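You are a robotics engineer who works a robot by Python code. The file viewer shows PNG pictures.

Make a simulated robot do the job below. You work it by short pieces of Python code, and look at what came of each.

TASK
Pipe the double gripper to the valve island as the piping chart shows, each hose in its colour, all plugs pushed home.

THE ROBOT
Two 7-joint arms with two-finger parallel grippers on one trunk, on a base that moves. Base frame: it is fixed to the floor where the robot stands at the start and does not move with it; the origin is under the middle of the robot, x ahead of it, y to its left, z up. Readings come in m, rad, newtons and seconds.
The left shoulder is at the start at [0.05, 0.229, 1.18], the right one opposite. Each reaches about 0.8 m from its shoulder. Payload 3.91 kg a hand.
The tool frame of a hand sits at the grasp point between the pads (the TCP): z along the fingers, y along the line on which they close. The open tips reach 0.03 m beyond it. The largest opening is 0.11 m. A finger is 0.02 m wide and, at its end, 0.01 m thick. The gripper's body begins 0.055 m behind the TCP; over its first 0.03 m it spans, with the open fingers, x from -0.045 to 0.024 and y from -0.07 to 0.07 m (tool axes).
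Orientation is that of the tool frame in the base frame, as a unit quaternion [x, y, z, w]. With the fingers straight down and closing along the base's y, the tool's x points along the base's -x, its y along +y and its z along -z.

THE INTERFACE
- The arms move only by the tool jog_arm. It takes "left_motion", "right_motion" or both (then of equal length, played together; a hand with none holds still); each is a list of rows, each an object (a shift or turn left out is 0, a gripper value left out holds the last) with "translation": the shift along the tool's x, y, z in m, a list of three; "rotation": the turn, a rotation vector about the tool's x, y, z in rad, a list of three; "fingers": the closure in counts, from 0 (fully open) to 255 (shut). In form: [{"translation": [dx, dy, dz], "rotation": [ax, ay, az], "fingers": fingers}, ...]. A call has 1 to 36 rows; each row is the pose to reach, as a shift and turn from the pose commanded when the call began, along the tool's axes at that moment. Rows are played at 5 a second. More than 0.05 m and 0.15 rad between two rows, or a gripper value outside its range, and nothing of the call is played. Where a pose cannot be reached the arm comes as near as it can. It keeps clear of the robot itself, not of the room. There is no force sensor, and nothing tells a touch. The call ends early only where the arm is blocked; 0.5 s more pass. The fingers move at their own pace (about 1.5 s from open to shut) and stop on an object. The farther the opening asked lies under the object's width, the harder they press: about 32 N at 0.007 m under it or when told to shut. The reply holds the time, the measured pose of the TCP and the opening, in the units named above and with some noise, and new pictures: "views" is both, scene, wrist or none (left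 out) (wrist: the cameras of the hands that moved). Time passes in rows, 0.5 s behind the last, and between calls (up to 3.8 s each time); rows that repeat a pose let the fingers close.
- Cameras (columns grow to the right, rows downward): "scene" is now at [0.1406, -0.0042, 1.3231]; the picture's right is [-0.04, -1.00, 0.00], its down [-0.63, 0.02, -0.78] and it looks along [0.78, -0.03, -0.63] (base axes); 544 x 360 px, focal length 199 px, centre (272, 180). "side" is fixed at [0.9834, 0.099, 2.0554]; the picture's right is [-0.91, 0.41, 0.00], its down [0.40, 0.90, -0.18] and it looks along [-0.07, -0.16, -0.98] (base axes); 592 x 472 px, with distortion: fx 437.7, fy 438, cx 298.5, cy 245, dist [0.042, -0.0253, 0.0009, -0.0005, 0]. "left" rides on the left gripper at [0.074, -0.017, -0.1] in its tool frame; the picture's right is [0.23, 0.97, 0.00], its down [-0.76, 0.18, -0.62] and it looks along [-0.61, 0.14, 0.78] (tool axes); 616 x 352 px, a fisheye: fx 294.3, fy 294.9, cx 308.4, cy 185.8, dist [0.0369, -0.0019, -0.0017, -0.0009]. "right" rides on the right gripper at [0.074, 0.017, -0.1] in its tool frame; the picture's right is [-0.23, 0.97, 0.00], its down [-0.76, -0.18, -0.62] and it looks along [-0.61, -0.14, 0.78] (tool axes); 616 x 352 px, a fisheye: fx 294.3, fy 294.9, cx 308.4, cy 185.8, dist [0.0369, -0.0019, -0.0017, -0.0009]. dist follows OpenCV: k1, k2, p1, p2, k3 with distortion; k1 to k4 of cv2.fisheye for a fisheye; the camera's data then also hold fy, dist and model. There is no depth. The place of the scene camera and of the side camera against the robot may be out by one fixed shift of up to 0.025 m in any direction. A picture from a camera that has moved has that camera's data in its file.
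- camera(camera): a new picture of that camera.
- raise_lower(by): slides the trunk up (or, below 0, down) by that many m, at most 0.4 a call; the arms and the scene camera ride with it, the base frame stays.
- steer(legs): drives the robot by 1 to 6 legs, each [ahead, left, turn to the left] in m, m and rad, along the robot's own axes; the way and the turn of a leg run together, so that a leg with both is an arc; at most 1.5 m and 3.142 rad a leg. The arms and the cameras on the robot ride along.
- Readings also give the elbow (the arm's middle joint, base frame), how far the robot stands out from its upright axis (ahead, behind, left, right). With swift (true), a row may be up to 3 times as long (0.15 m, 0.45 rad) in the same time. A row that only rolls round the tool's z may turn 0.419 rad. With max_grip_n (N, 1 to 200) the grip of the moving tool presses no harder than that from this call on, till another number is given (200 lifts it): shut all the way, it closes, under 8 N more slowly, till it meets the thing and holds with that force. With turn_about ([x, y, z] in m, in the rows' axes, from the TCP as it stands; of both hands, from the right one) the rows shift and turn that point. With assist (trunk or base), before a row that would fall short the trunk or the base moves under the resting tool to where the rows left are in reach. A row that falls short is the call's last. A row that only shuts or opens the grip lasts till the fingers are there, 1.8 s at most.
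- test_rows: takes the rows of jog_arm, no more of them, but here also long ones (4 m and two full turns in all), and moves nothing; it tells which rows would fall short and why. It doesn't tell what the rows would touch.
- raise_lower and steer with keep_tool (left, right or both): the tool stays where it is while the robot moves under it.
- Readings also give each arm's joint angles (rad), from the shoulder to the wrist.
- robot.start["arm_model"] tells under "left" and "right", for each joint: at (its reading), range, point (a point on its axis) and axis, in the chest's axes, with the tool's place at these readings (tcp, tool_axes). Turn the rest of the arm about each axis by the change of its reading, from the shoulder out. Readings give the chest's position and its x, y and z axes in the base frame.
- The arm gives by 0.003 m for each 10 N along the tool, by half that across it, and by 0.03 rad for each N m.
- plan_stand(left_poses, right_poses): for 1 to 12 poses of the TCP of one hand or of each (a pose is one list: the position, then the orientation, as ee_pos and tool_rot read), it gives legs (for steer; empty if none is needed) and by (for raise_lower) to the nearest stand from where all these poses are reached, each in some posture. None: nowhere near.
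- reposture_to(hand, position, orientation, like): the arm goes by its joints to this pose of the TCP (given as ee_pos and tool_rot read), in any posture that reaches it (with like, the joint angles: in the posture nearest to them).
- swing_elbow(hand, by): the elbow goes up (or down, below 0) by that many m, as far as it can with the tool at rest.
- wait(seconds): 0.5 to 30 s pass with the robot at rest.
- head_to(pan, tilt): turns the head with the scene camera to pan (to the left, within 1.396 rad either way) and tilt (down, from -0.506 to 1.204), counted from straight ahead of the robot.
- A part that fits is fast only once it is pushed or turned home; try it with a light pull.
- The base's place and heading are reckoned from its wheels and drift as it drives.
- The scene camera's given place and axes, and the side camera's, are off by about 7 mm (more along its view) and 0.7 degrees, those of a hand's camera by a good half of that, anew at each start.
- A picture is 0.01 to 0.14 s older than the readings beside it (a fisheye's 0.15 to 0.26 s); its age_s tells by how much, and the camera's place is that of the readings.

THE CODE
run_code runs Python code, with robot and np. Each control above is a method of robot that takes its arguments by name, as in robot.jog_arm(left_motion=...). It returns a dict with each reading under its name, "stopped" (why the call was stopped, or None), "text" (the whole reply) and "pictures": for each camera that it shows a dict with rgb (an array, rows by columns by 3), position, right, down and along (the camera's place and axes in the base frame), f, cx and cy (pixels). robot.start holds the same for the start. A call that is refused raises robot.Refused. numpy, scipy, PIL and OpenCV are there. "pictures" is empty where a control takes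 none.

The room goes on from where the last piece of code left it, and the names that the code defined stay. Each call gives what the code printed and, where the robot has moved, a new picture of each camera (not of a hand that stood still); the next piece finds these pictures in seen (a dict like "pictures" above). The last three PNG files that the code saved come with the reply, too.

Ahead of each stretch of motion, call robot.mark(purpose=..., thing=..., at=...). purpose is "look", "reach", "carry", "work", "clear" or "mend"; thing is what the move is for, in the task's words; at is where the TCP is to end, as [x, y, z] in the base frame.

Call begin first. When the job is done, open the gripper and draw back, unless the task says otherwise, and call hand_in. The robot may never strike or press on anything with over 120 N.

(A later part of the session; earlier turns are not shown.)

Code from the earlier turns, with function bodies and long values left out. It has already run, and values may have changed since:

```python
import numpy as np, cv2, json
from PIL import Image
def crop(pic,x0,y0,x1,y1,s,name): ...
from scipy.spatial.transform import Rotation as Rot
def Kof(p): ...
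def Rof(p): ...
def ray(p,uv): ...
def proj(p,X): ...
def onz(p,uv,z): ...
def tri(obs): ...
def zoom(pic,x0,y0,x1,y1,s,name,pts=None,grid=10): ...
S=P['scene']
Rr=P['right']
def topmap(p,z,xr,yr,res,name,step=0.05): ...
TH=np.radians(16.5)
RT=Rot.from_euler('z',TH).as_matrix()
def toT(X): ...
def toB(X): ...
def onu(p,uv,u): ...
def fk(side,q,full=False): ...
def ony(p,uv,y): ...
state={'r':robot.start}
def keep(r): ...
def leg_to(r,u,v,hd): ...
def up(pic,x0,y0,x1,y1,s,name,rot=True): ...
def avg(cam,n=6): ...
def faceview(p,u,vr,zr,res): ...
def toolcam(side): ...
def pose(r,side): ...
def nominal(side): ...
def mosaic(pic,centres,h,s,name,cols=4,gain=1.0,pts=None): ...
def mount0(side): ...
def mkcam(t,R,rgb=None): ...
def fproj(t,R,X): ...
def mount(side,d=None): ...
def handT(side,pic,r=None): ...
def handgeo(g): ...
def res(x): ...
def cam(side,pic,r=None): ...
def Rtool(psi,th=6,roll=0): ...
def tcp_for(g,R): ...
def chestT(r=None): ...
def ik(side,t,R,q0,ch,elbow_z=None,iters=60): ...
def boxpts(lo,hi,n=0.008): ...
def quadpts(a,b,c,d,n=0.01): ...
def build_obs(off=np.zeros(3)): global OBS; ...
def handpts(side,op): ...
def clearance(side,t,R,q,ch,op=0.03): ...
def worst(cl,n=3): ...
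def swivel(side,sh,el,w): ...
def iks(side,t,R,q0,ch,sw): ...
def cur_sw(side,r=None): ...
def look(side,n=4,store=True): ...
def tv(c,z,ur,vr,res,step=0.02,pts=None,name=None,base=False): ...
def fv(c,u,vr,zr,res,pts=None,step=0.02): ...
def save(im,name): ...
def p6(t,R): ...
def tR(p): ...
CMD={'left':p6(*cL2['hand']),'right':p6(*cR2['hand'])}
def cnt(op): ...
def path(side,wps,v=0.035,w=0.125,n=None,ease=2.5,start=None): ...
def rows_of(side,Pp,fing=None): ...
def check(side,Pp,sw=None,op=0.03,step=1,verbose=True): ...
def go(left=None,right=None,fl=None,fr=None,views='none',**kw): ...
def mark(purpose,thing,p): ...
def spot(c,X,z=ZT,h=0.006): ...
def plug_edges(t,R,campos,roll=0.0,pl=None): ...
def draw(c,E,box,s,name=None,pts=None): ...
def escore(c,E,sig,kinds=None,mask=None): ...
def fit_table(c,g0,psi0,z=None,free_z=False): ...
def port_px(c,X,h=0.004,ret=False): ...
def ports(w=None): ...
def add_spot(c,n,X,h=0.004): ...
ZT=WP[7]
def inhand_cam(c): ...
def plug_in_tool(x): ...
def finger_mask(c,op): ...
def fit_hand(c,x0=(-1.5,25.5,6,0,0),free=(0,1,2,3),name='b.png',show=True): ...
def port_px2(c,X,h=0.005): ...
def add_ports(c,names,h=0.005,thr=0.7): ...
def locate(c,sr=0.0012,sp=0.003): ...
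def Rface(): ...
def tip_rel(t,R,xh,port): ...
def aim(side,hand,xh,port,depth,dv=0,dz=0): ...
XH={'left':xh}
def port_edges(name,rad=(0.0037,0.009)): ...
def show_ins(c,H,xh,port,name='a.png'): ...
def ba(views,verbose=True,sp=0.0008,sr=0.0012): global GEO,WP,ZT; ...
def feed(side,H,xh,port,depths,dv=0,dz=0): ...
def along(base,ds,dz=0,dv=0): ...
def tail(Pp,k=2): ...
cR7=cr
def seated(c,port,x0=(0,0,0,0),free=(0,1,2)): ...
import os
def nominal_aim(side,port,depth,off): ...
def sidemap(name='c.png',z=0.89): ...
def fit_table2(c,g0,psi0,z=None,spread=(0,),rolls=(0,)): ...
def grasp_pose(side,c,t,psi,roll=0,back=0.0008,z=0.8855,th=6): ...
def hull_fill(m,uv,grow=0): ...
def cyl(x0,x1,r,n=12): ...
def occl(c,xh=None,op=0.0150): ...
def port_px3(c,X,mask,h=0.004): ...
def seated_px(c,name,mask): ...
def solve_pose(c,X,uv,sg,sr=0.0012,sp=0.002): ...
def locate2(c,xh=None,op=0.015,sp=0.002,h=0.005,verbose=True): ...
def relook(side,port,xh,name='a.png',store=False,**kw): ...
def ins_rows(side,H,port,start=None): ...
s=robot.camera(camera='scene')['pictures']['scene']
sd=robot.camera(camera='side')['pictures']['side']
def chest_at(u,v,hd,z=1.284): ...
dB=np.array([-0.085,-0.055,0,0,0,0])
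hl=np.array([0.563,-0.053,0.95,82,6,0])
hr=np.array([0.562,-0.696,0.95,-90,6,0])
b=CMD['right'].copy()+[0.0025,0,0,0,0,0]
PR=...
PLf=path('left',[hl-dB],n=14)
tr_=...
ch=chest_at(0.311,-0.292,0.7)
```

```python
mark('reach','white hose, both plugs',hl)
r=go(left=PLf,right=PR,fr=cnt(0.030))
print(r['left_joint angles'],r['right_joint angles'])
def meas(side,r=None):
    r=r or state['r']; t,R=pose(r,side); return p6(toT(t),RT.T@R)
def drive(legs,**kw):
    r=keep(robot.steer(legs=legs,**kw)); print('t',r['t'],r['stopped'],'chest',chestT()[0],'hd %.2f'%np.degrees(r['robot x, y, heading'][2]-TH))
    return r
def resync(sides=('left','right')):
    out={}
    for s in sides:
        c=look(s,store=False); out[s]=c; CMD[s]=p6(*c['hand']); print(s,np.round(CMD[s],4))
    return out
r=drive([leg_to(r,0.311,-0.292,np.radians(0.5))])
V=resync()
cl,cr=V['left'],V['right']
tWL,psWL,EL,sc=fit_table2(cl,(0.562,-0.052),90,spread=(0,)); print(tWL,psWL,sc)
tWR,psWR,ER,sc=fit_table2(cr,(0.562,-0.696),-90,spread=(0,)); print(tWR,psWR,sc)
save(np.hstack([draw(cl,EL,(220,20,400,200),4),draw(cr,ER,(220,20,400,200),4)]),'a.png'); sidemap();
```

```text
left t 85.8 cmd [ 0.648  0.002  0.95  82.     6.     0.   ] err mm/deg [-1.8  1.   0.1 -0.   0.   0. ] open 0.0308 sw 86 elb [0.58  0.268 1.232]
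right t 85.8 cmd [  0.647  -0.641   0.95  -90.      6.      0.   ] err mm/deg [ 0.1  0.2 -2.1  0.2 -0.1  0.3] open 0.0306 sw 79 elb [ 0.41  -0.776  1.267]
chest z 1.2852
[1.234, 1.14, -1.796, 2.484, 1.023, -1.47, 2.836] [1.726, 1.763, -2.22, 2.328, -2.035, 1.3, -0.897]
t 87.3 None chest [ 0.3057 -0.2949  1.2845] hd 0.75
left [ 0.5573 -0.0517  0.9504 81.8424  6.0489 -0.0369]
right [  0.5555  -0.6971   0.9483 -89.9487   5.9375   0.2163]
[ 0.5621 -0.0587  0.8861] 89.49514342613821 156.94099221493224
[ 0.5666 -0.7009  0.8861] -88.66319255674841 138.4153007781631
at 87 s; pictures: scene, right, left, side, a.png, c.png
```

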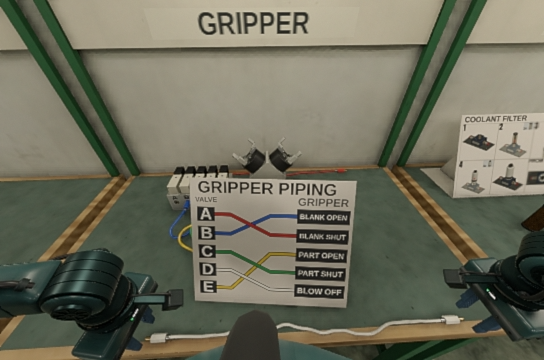

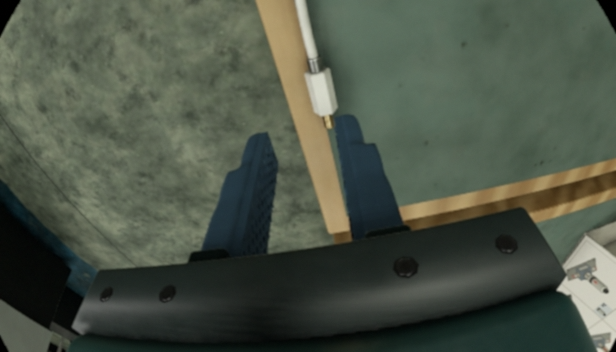

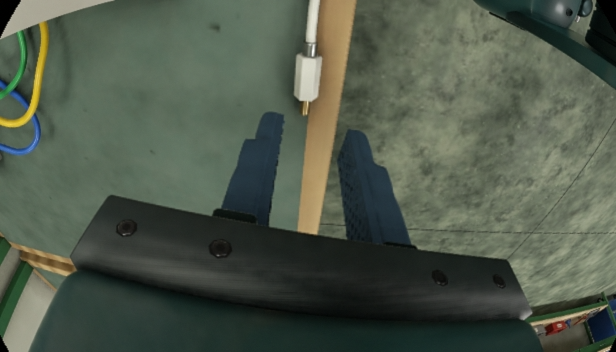

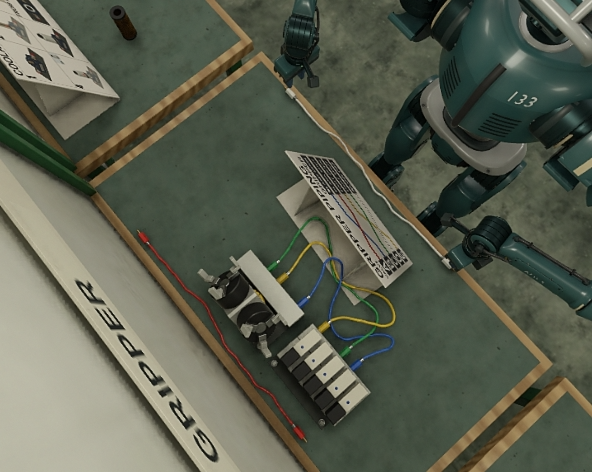

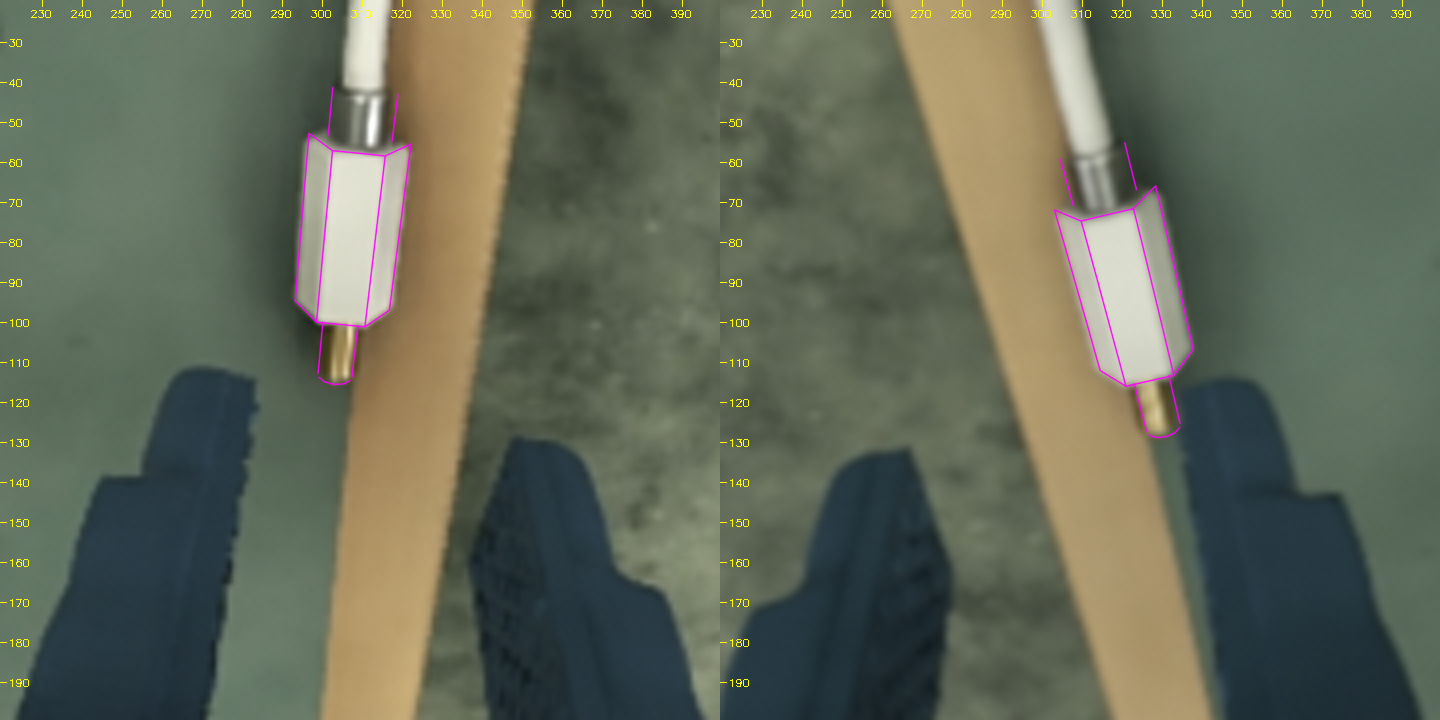

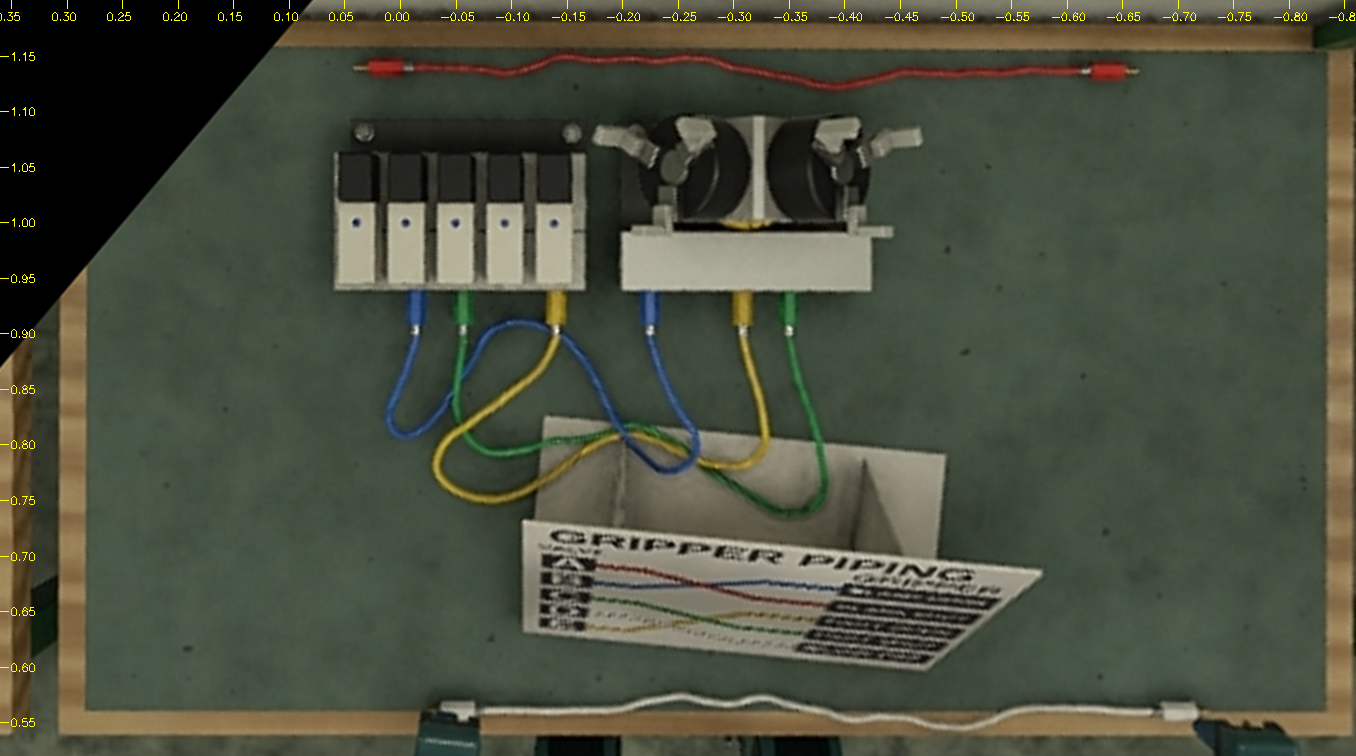

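```python
gL=grasp_pose('left',cl,tWL,87.5); gR=grasp_pose('right',cr,tWR,psWR)
PLf=tail(path('left',[gL+[0,0,0.02,0,0,0],gL],n=7),1); PR=tail(path('right',[gR+[0,0,0.02,0,0,0],gR],n=7),1)
print(robot.test_rows(left_motion=rows_of('left',PLf),right_motion=rows_of('right',PR))['text'])
mark('reach','white hose, both plugs',gL)
r=go(left=PLf,right=PR)
cl=look('left',store=False);cr=look('right',store=False)
out=[]
for side,c,t_,ps in (('left',cl,tWL,psWL),('right',cr,tWR,psWR)):
    t,ps,E,sc=fit_table2(c,t_,ps); th,Rh=c['hand']; print(side,t,ps,'in tool',np.round((t-th)@Rh*1e3,1)); out.append(draw(c,E,(240,80,380,220),5))
save(np.hstack(out),'a.png'); print(r['left_joint angles'],r['right_joint angles'])
```

```text
every row is in reach
left t 89.8 cmd [ 0.5621 -0.0595  0.8855 87.5     6.      0.    ] err mm/deg [ 1.6 -0.1  1.7 -0.2  0.1 -0. ] open 0.0308 sw 86 elb [0.502 0.195 1.198]
right t 89.8 cmd [  0.5665  -0.7001   0.8855 -88.6632   6.       0.    ] err mm/deg [ 1.4  1.1  2.5  0.2 -0.1 -0.1] open 0.0306 sw 67 elb [ 0.37  -0.831  1.27 ]
chest z 1.2853
left [ 0.5641 -0.0591  0.8861] 89.75676818907428 in tool [-0.2 -1.  26.6]
right [ 0.5677 -0.6996  0.8861] -88.87904607352561 in tool [ 0.3  0.8 27.6]
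[1.091, 1.04, -1.836, 2.327, 0.881, -1.382, 2.944] [1.506, 1.581, -2.222, 2.178, -2.119, 1.072, -0.81]
at 90 s; pictures: scene, right, left, side, a.png
```

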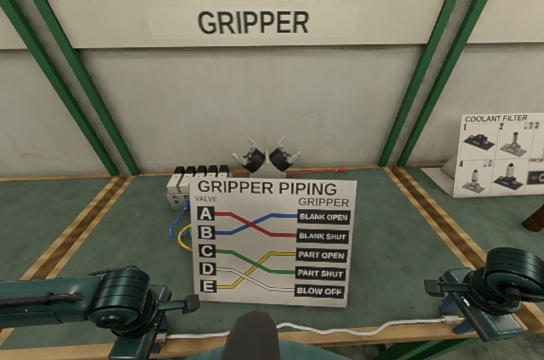

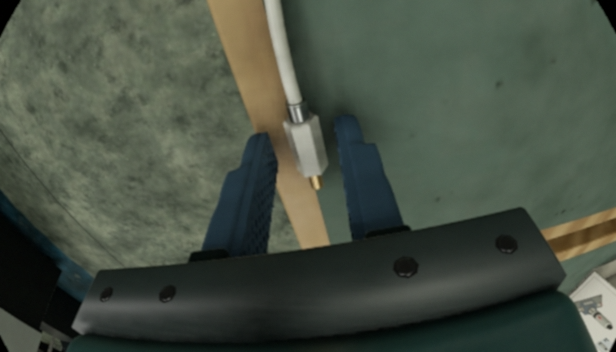

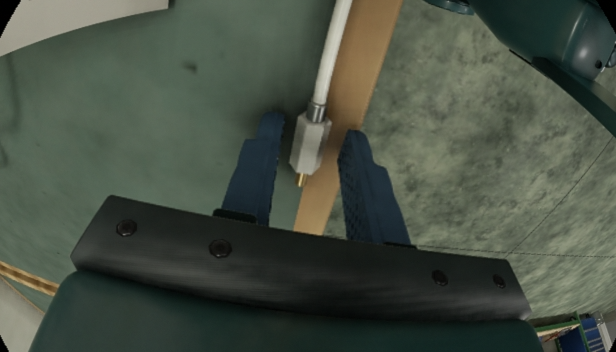

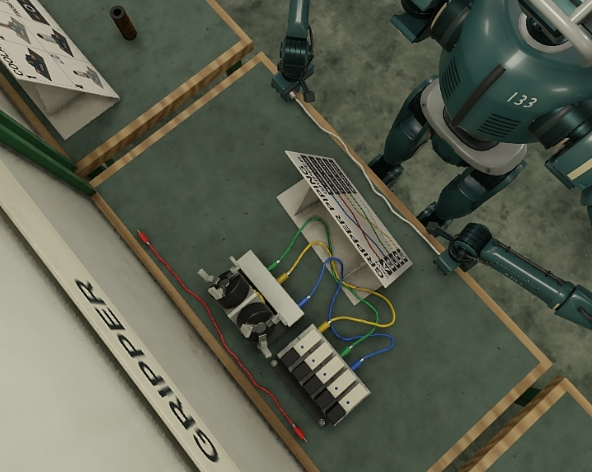

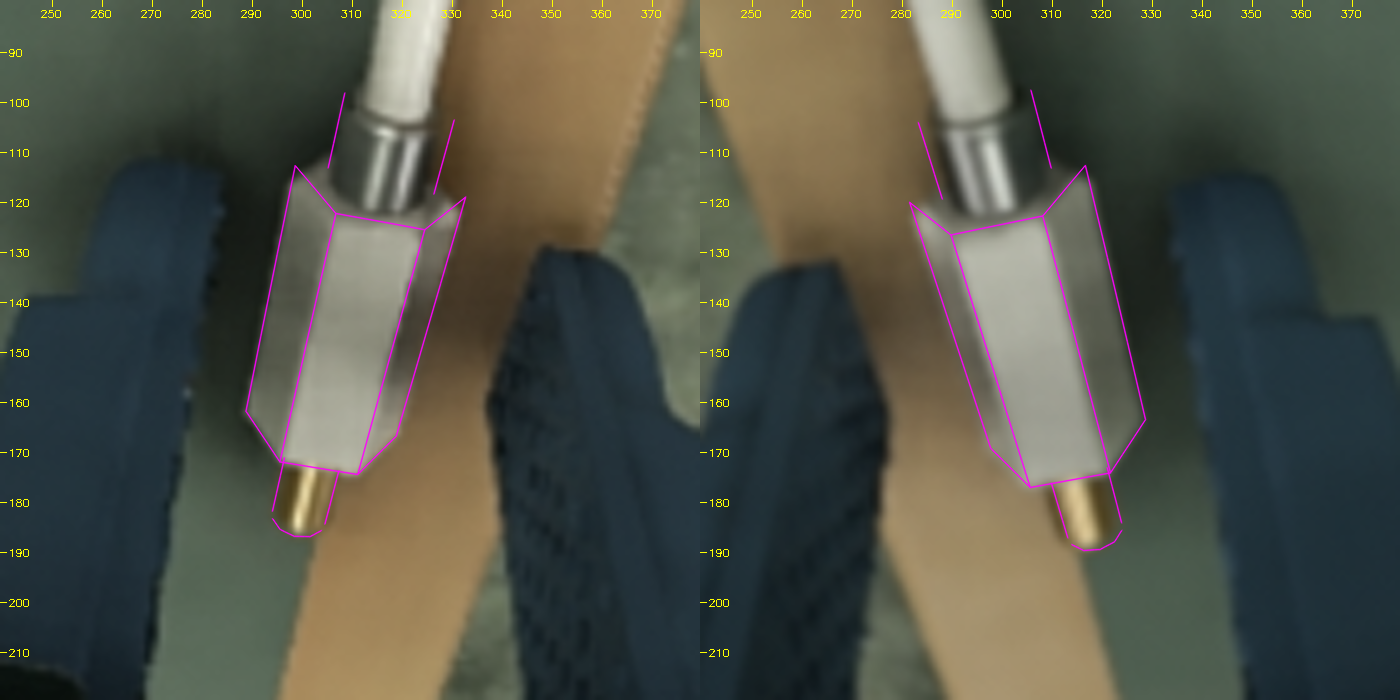

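```python
CMD['right'][2]+=0.0017; CMD['left'][2]-=0.0004
gR=CMD['right'].copy(); gR[2]=0.8855; gR[1]+=0.0008; gL=CMD['left'].copy()
r=go(left=[gL,gL],right=[gR,gR],fl=[cnt(0.03),255],fr=[cnt(0.03),255])
cl=look('left',store=False);cr=look('right',store=False)
XH['left']=fit_hand(cl,x0=(-0.3,26.3,6,0.1,0),free=(0,),name='a.png')
XH['right']=fit_hand(cr,x0=(0,26.3,6,-0.55,0),free=(0,),name='b.png')
save(np.hstack([np.array(Image.open('a.png')),np.array(Image.open('b.png'))]),'a.png'); os.remove('b.png')
def both(wl,wr,n):
    return path('left',wl,n=n),path('right',wr,n=n)
d=[(0.005,0.04),(0.045,0.17),(0.11,0.31),(0.125,0.345)]
wl=[gL+[a,0,b,0,0,0] for a,b in d]; wr=[gR+[a,0,b,0,0,0] for a,b in d]
PLf,PR=both(wl,wr,16)
print(np.linalg.norm(PLf[:,:3]-PR[:,:3],axis=1).round(4))
print(robot.test_rows(left_motion=rows_of('left',PLf),right_motion=rows_of('right',PR))['text'])
```

```text
left t 90.7 cmd [ 0.5621 -0.0595  0.8851 87.5     6.      0.    ] err mm/deg [ 1.8 -0.3  2.1 -0.2  0.  -0.1] open 0.0146 sw 86 elb [0.5   0.193 1.199]
right t 90.7 cmd [  0.5665  -0.6993   0.8855 -88.6632   6.       0.    ] err mm/deg [ 1.4  0.4 -1.5  0.2 -0.  -0. ] open 0.0149 sw 67 elb [ 0.375 -0.832  1.271]
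chest z 1.2853
in hand [ 0.34 26.3   6.    0.1   0.  ] score 80.1 tip [-28.5    0.1   29.33]
in hand [-1.18 26.3   6.   -0.55  0.  ] score 77.8 tip [-30.02  -0.55  29.33]
[0.6399 0.6399 0.6399 0.6399 0.6399 0.6399 0.6399 0.6399 0.6399 0.6399 0.6399 0.6399 0.6399 0.6399 0.6399 0.6399]
every row is in reach
at 91 s; pictures: scene, right, left, side, a.png
```

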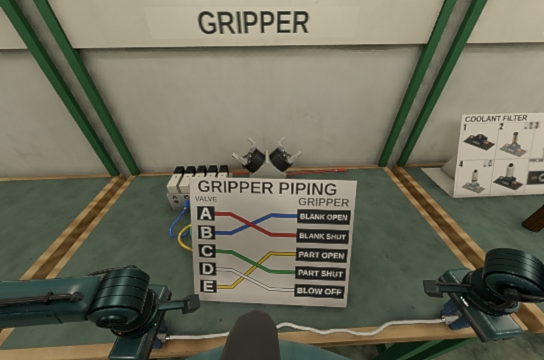

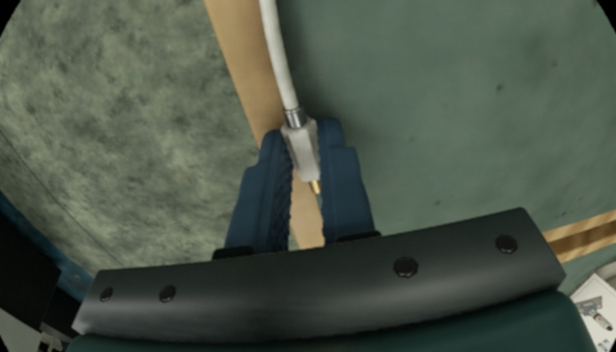

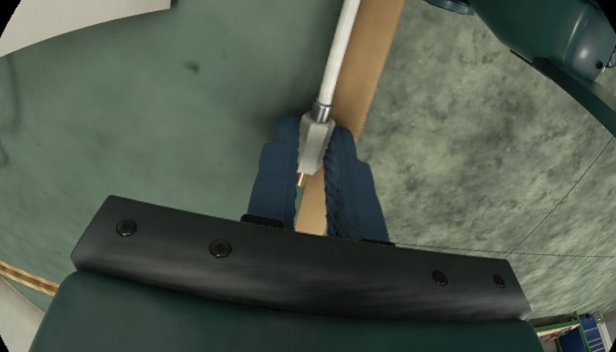

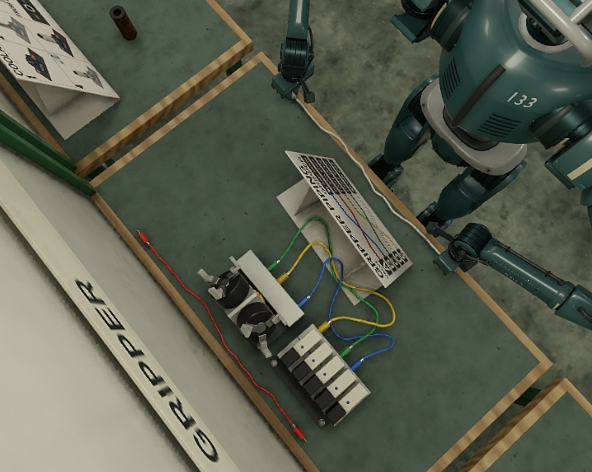

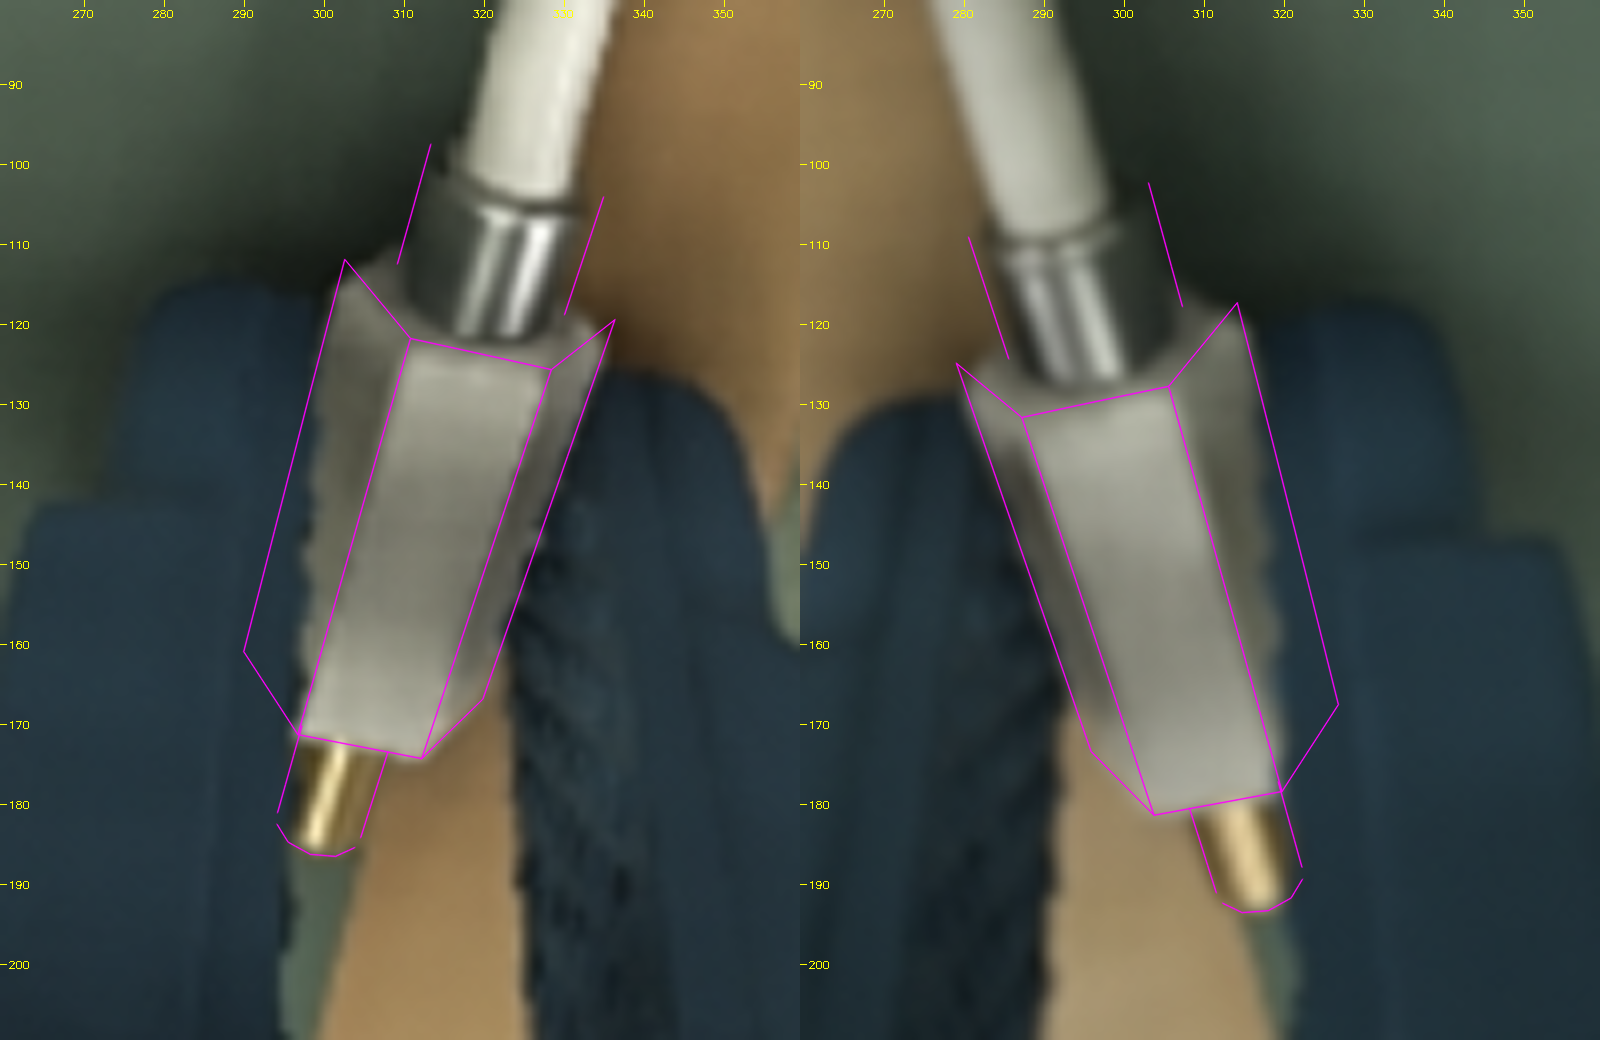

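```python
wl=[gL+[a,-0.001,b,-2*(i>0),0,0] for i,(a,b) in enumerate(d)]; wr=[gR+[a,0.001,b,0,0,0] for a,b in d]
PLf,PR=both(wl,wr,16)
mark('carry','white hose over the chart',PLf[-1])
r=go(left=tail(PLf,1),right=tail(PR,1)); print(r['left_joint angles'],r['right_joint angles'])
s=robot.camera(camera='scene')['pictures']['scene']; zoom(s,60,60,500,260,3,'a.png',grid=20)
```

```text
left t 94.5 cmd [ 0.6871 -0.0605  1.2301 85.5     6.      0.    ] err mm/deg [ 0.8 -1.1  1.4  0.  -0.1 -0.2] open 0.0146 sw 84 elb [0.53  0.169 1.39 ]
right t 94.5 cmd [  0.6915  -0.6983   1.2305 -88.6632   6.       0.    ] err mm/deg [ 1.3 -0.2  0.7  0.2 -0.1 -0.1] open 0.0149 sw 101 elb [ 0.452 -0.814  1.329]
chest z 1.2836
[2.121, 0.901, -1.684, 1.972, 1.95, -1.815, 2.56] [1.993, 1.3, -1.536, 1.834, -1.429, 2.019, -1.044]
at 95 s; pictures: scene, right, left, side, a.png
```

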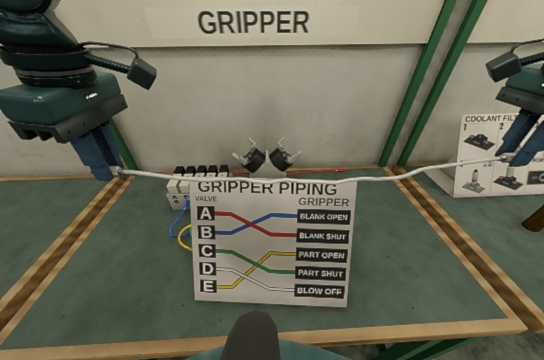

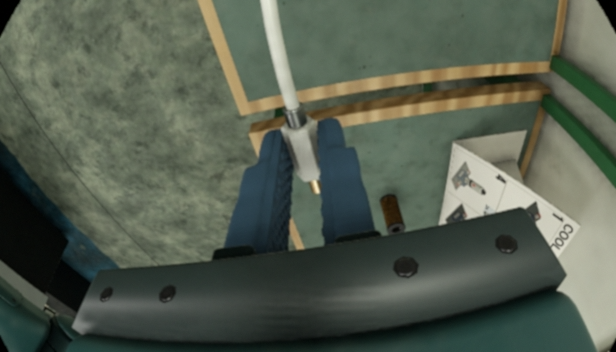

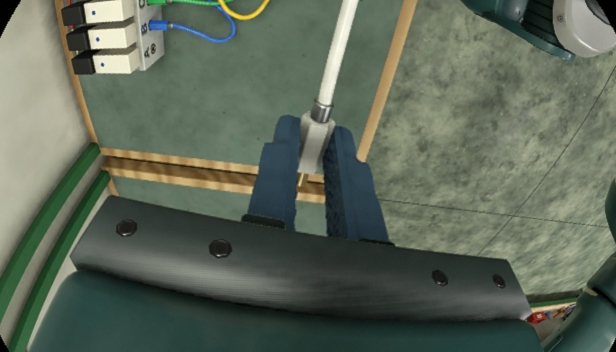

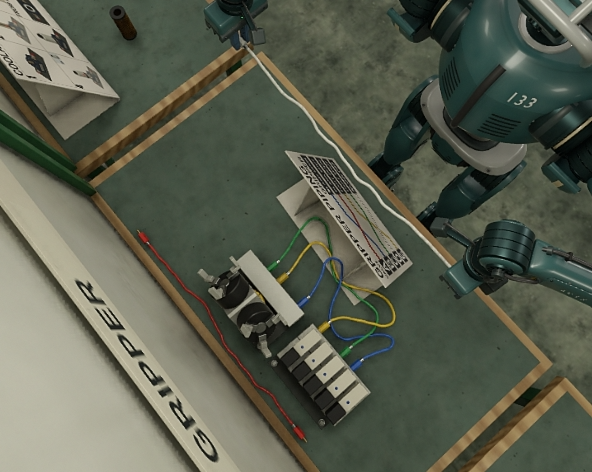

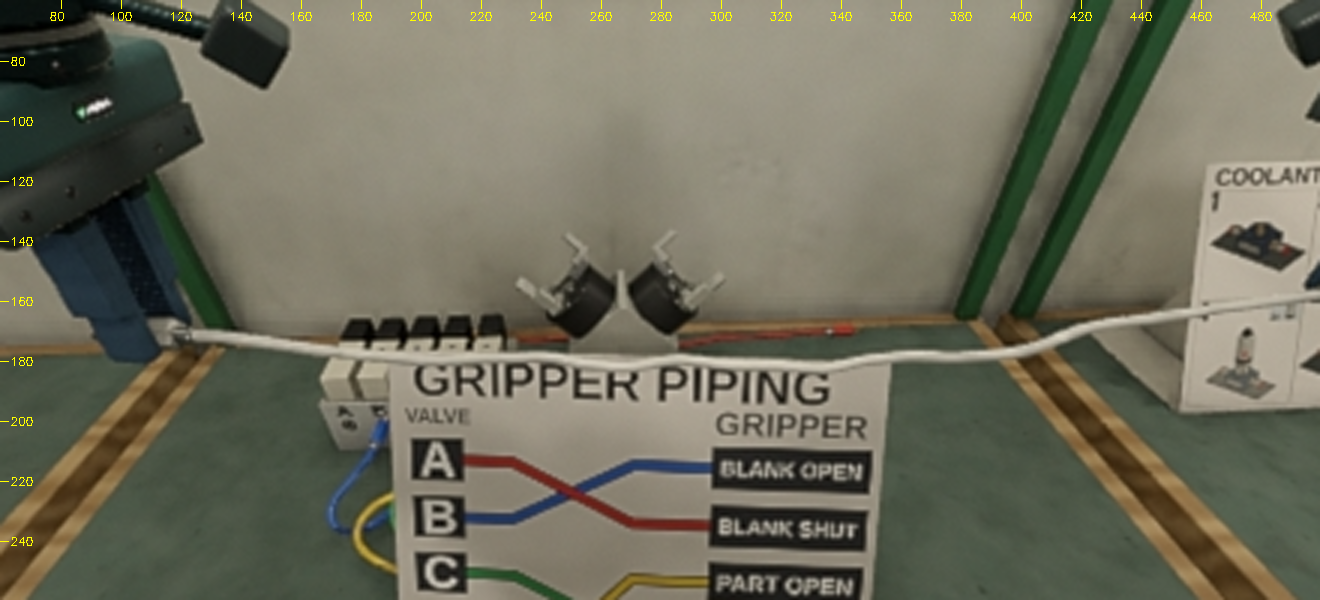

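```python
def ride(r0,r1):
    "move the tracked commands with the base"
    def B(r):
        x,y,h=r['robot x, y, heading']; return toT([x,y,0]),np.degrees(h-TH)
    (p0,h0),(p1,h1)=B(r0),B(r1); Q=Rot.from_euler('z',h1-h0,degrees=True).as_matrix()
    for s in CMD:
        c=CMD[s].copy(); c[:3]=Q@(c[:3]-p0)+p1; c[3]+=h1-h0
        m=meas(s,r1); print(s,'ridden',np.round(c,4),'meas-ridden',np.round((m-c)*[1e3,1e3,1e3,1,1,1],1))
        c[:2]=(c[:2]+m[:2])/2; c[3]=(c[3]+m[3])/2; CMD[s]=c
r0=state['r']
mark('carry','white hose over the chart',CMD['left']+[0.088,0,0,0,0,0])
r=drive([leg_to(r0,0.394,-0.29,np.radians(0.6))]); ride(r0,r)
gL=CMD['left'].copy(); gR=CMD['right'].copy()
d=[(0.85-gL[0],0.035,-0.025),(0.872-gL[0],0.09,-0.13),(0.872-gL[0],0.115,-0.25)]
wl=[gL+[a,b,c_,0,0,0] for a,b,c_ in d]; wr=[gR+[a,b+0.002,c_,0,0,0] for a,b,c_ in d]
PLf,PR=both(wl,wr,14)
a=check('left',PLf,op=0.016,step=2); b=check('right',PR,op=0.016,step=2)
assert min(a.values())>0.02 and min(b.values())>0.015
mark('carry','white hose down behind the chart',PLf[-1])
r=go(left=PLf,right=PR); print(r['left_joint angles'],r['right_joint angles']); sidemap();
```

```text
t 96.1 None chest [ 0.3966 -0.2885  1.2842] hd 0.40
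left ridden [ 0.7757 -0.0577  1.2301 85.1562  6.      0.    ] meas-ridden [ 3.3 -0.5  2.3  0.5 -0.1  0.2]
right ridden [  0.7763  -0.6956   1.2305 -89.007    6.       0.    ] meas-ridden [ 5.6  0.2 -1.1  0.5 -0.1 -0.1]
left rows 14 sw 84 ikerr 0.0000 fing-valve 0.053, body-valve 0.071, fing-chart 0.098, wrist-valve 0.101 q [ 1.44  1.01 -1.68  1.64  1.39 -1.42  2.15]
right rows 14 sw 101 ikerr 0.0000 cam-gripper 0.091, j6-chart 0.093, body-chart 0.094, fore-chart 0.098 q [ 1.11  0.89 -1.22  1.68 -1.93  1.65 -0.85]
left t 100.3 cmd [ 0.872   0.057   0.9801 85.3866  6.      0.    ] err mm/deg [-0.1  0.1  3.6  0.1  0.   0. ] open 0.0146 sw 77 elb [0.627 0.192 1.287]
right t 100.3 cmd [  0.8738  -0.5785   0.9805 -88.7542   6.       0.    ] err mm/deg [ 1.8  0.1  2.8  0.3 -0.1  0. ] open 0.0149 sw 82 elb [ 0.656 -0.751  1.272]
chest z 1.2836
[1.621, 0.99, -1.909, 1.641, 1.489, -1.33, 2.154] [1.518, 0.909, -1.768, 1.682, -1.707, 1.41, -0.791]
at 101 s; pictures: scene, right, left, side, c.png
```

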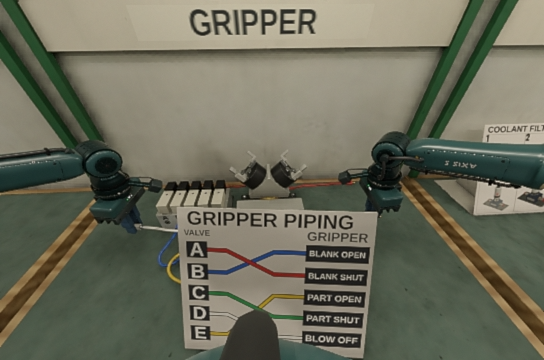

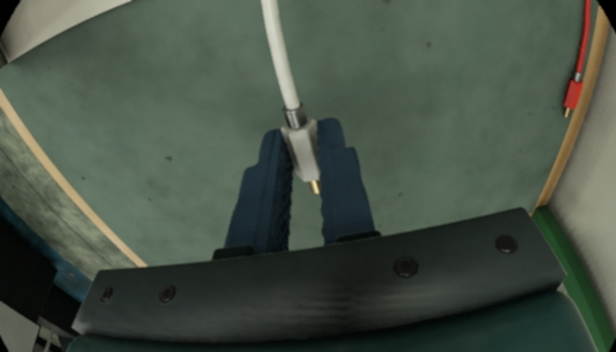

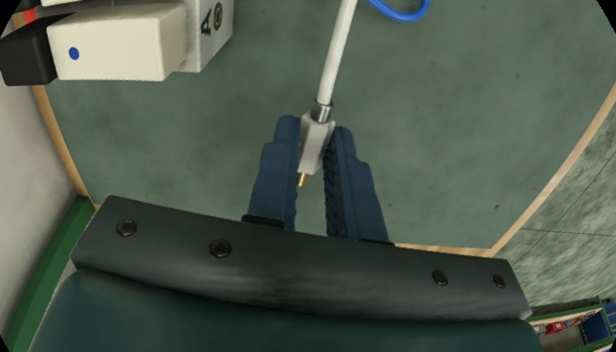

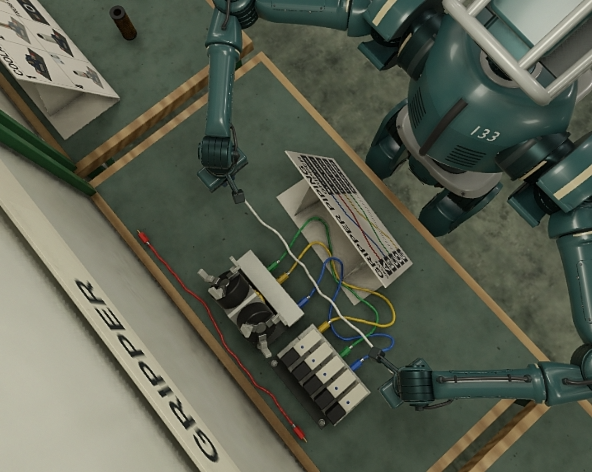

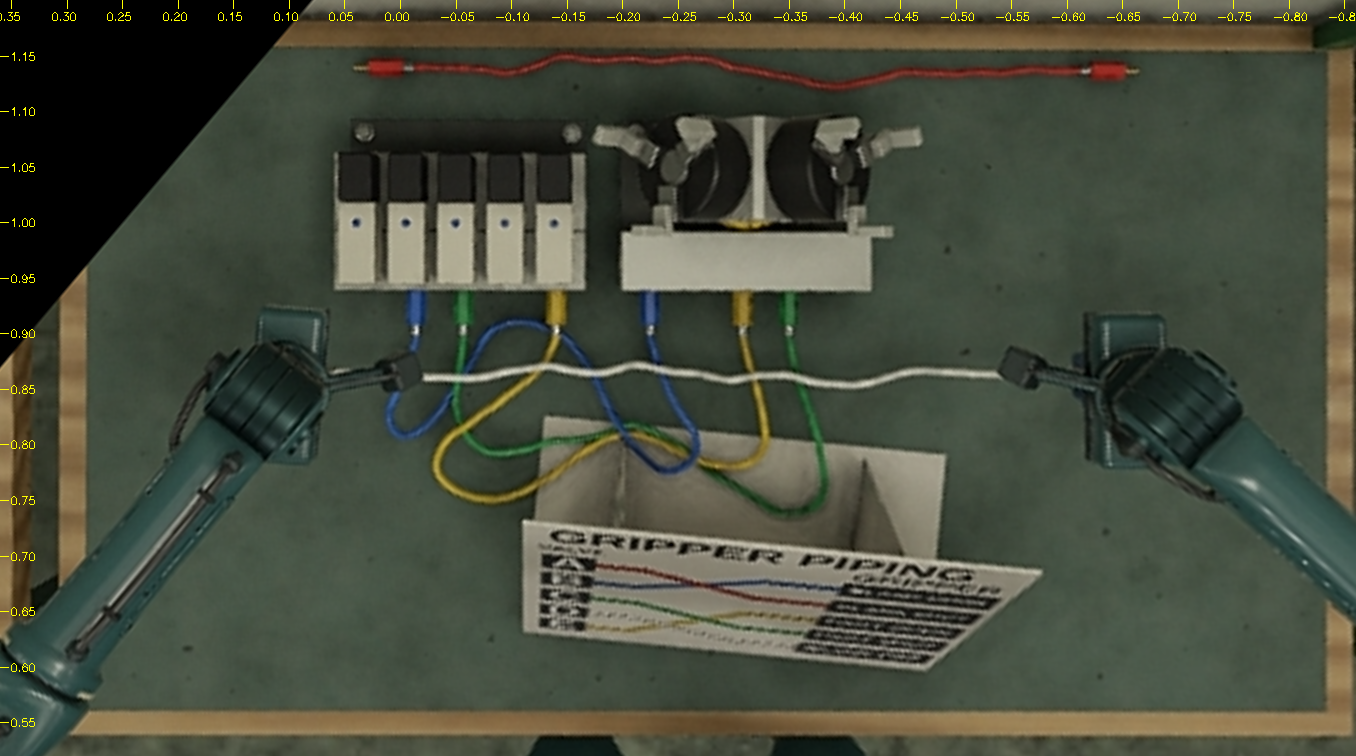

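```python
mark('carry','white hose to valve port D and BLOW OFF',(0.895,-0.385,0.935,0.5,6))
r=keep(robot.swing_elbow(hand='right',by=0.075)); print(cur_sw('right'),r['stopped'])
wl=[(0.845,0.05,0.97,58,6),(0.85,0.0,0.965,24,6),(0.885,-0.065,0.958,4,6),(0.896,-0.103,0.942,0.5,6)]
wr=[(0.868,-0.545,0.965,-58,6),(0.885,-0.47,0.955,-22,6),(0.893,-0.415,0.943,-3,6),(0.896,-0.386,0.934,0.5,6)]
PLf,PR=both(wl,wr,18)
a=check('left',PLf,op=0.016,step=2); b=check('right',PR,op=0.016,step=2,sw=72)
assert min(a.values())>0.015 and min(b.values())>0.015
print(np.linalg.norm(PLf[:,:3]-PR[:,:3],axis=1).round(3))
r=go(left=tail(PLf,1),right=tail(PR,1))
cl,HL=relook('left','D',XH['left'],'a.png',sp=0.006,h=0.009)
cr,HR=relook('right','G5',XH['right'],'b.png',sp=0.006,h=0.009)
sidemap();
```

```text
59.98543151234176 None
left rows 18 sw 75 ikerr 0.0000 cam-chart 0.023, j6-chart 0.032, fing-valve 0.032, body-valve 0.040 q [ 1.53  0.65 -1.93  1.62  1.42 -1.13  1.02]
right rows 18 sw 72 ikerr 0.0000 fing-gripper 0.033, fore-chart 0.042, cam-chart 0.044, j6-chart 0.054 q [ 1.56  0.41 -2.    1.54 -1.68  1.1  -1.97]
[0.635 0.632 0.626 0.618 0.609 0.599 0.586 0.569 0.549 0.526 0.502 0.476 0.447 0.416 0.376 0.325 0.294 0.283]
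left t 106.1 cmd [ 0.896 -0.103  0.942  0.5    6.     0.   ] err mm/deg [ 0.3 -0.2  3.9  0.2  0.   0. ] open 0.0146 sw 75 elb [0.7   0.114 1.269]
right t 106.1 cmd [ 0.896 -0.386  0.934  0.5    6.     0.   ] err mm/deg [-0.3  0.   3.4 -0.1  0.3  0.2] open 0.0149 sw 66 elb [ 0.742 -0.617  1.292]
chest z 1.2859
landmarks {'A': (0.0, 0.0), 'B*': (-1.0, 0.4), 'E*': (-0.3, -0.3), 'G1*': (0.7, 0.2), 'G2': (-0.0, -0.0), 'G3*': (0.6, 0.2)} sd [0.16 0.24 0.16] true-cmd [ 0.83 -0.02  5.06  0.11 -0.02  0.05]
tip rel. to D (depth,left,up) mm [-13.39   0.56  25.59] deg [ 0.14 -0.02]
landmarks {'G1*': (0.3, -0.1), 'G2': (-0.0, -0.0), 'G3*': (0.2, -0.1), 'G4*': (0.1, 0.2)} sd [0.76 0.6  0.78] true-cmd [ 0.07  0.99  3.41 -0.06  0.32  0.32]
tip rel. to G5 (depth,left,up) mm [-14.98  -2.23  16.31] deg [-0.03  0.32]
at 106 s; pictures: scene, right, left, side, a.png, b.png, c.png
```

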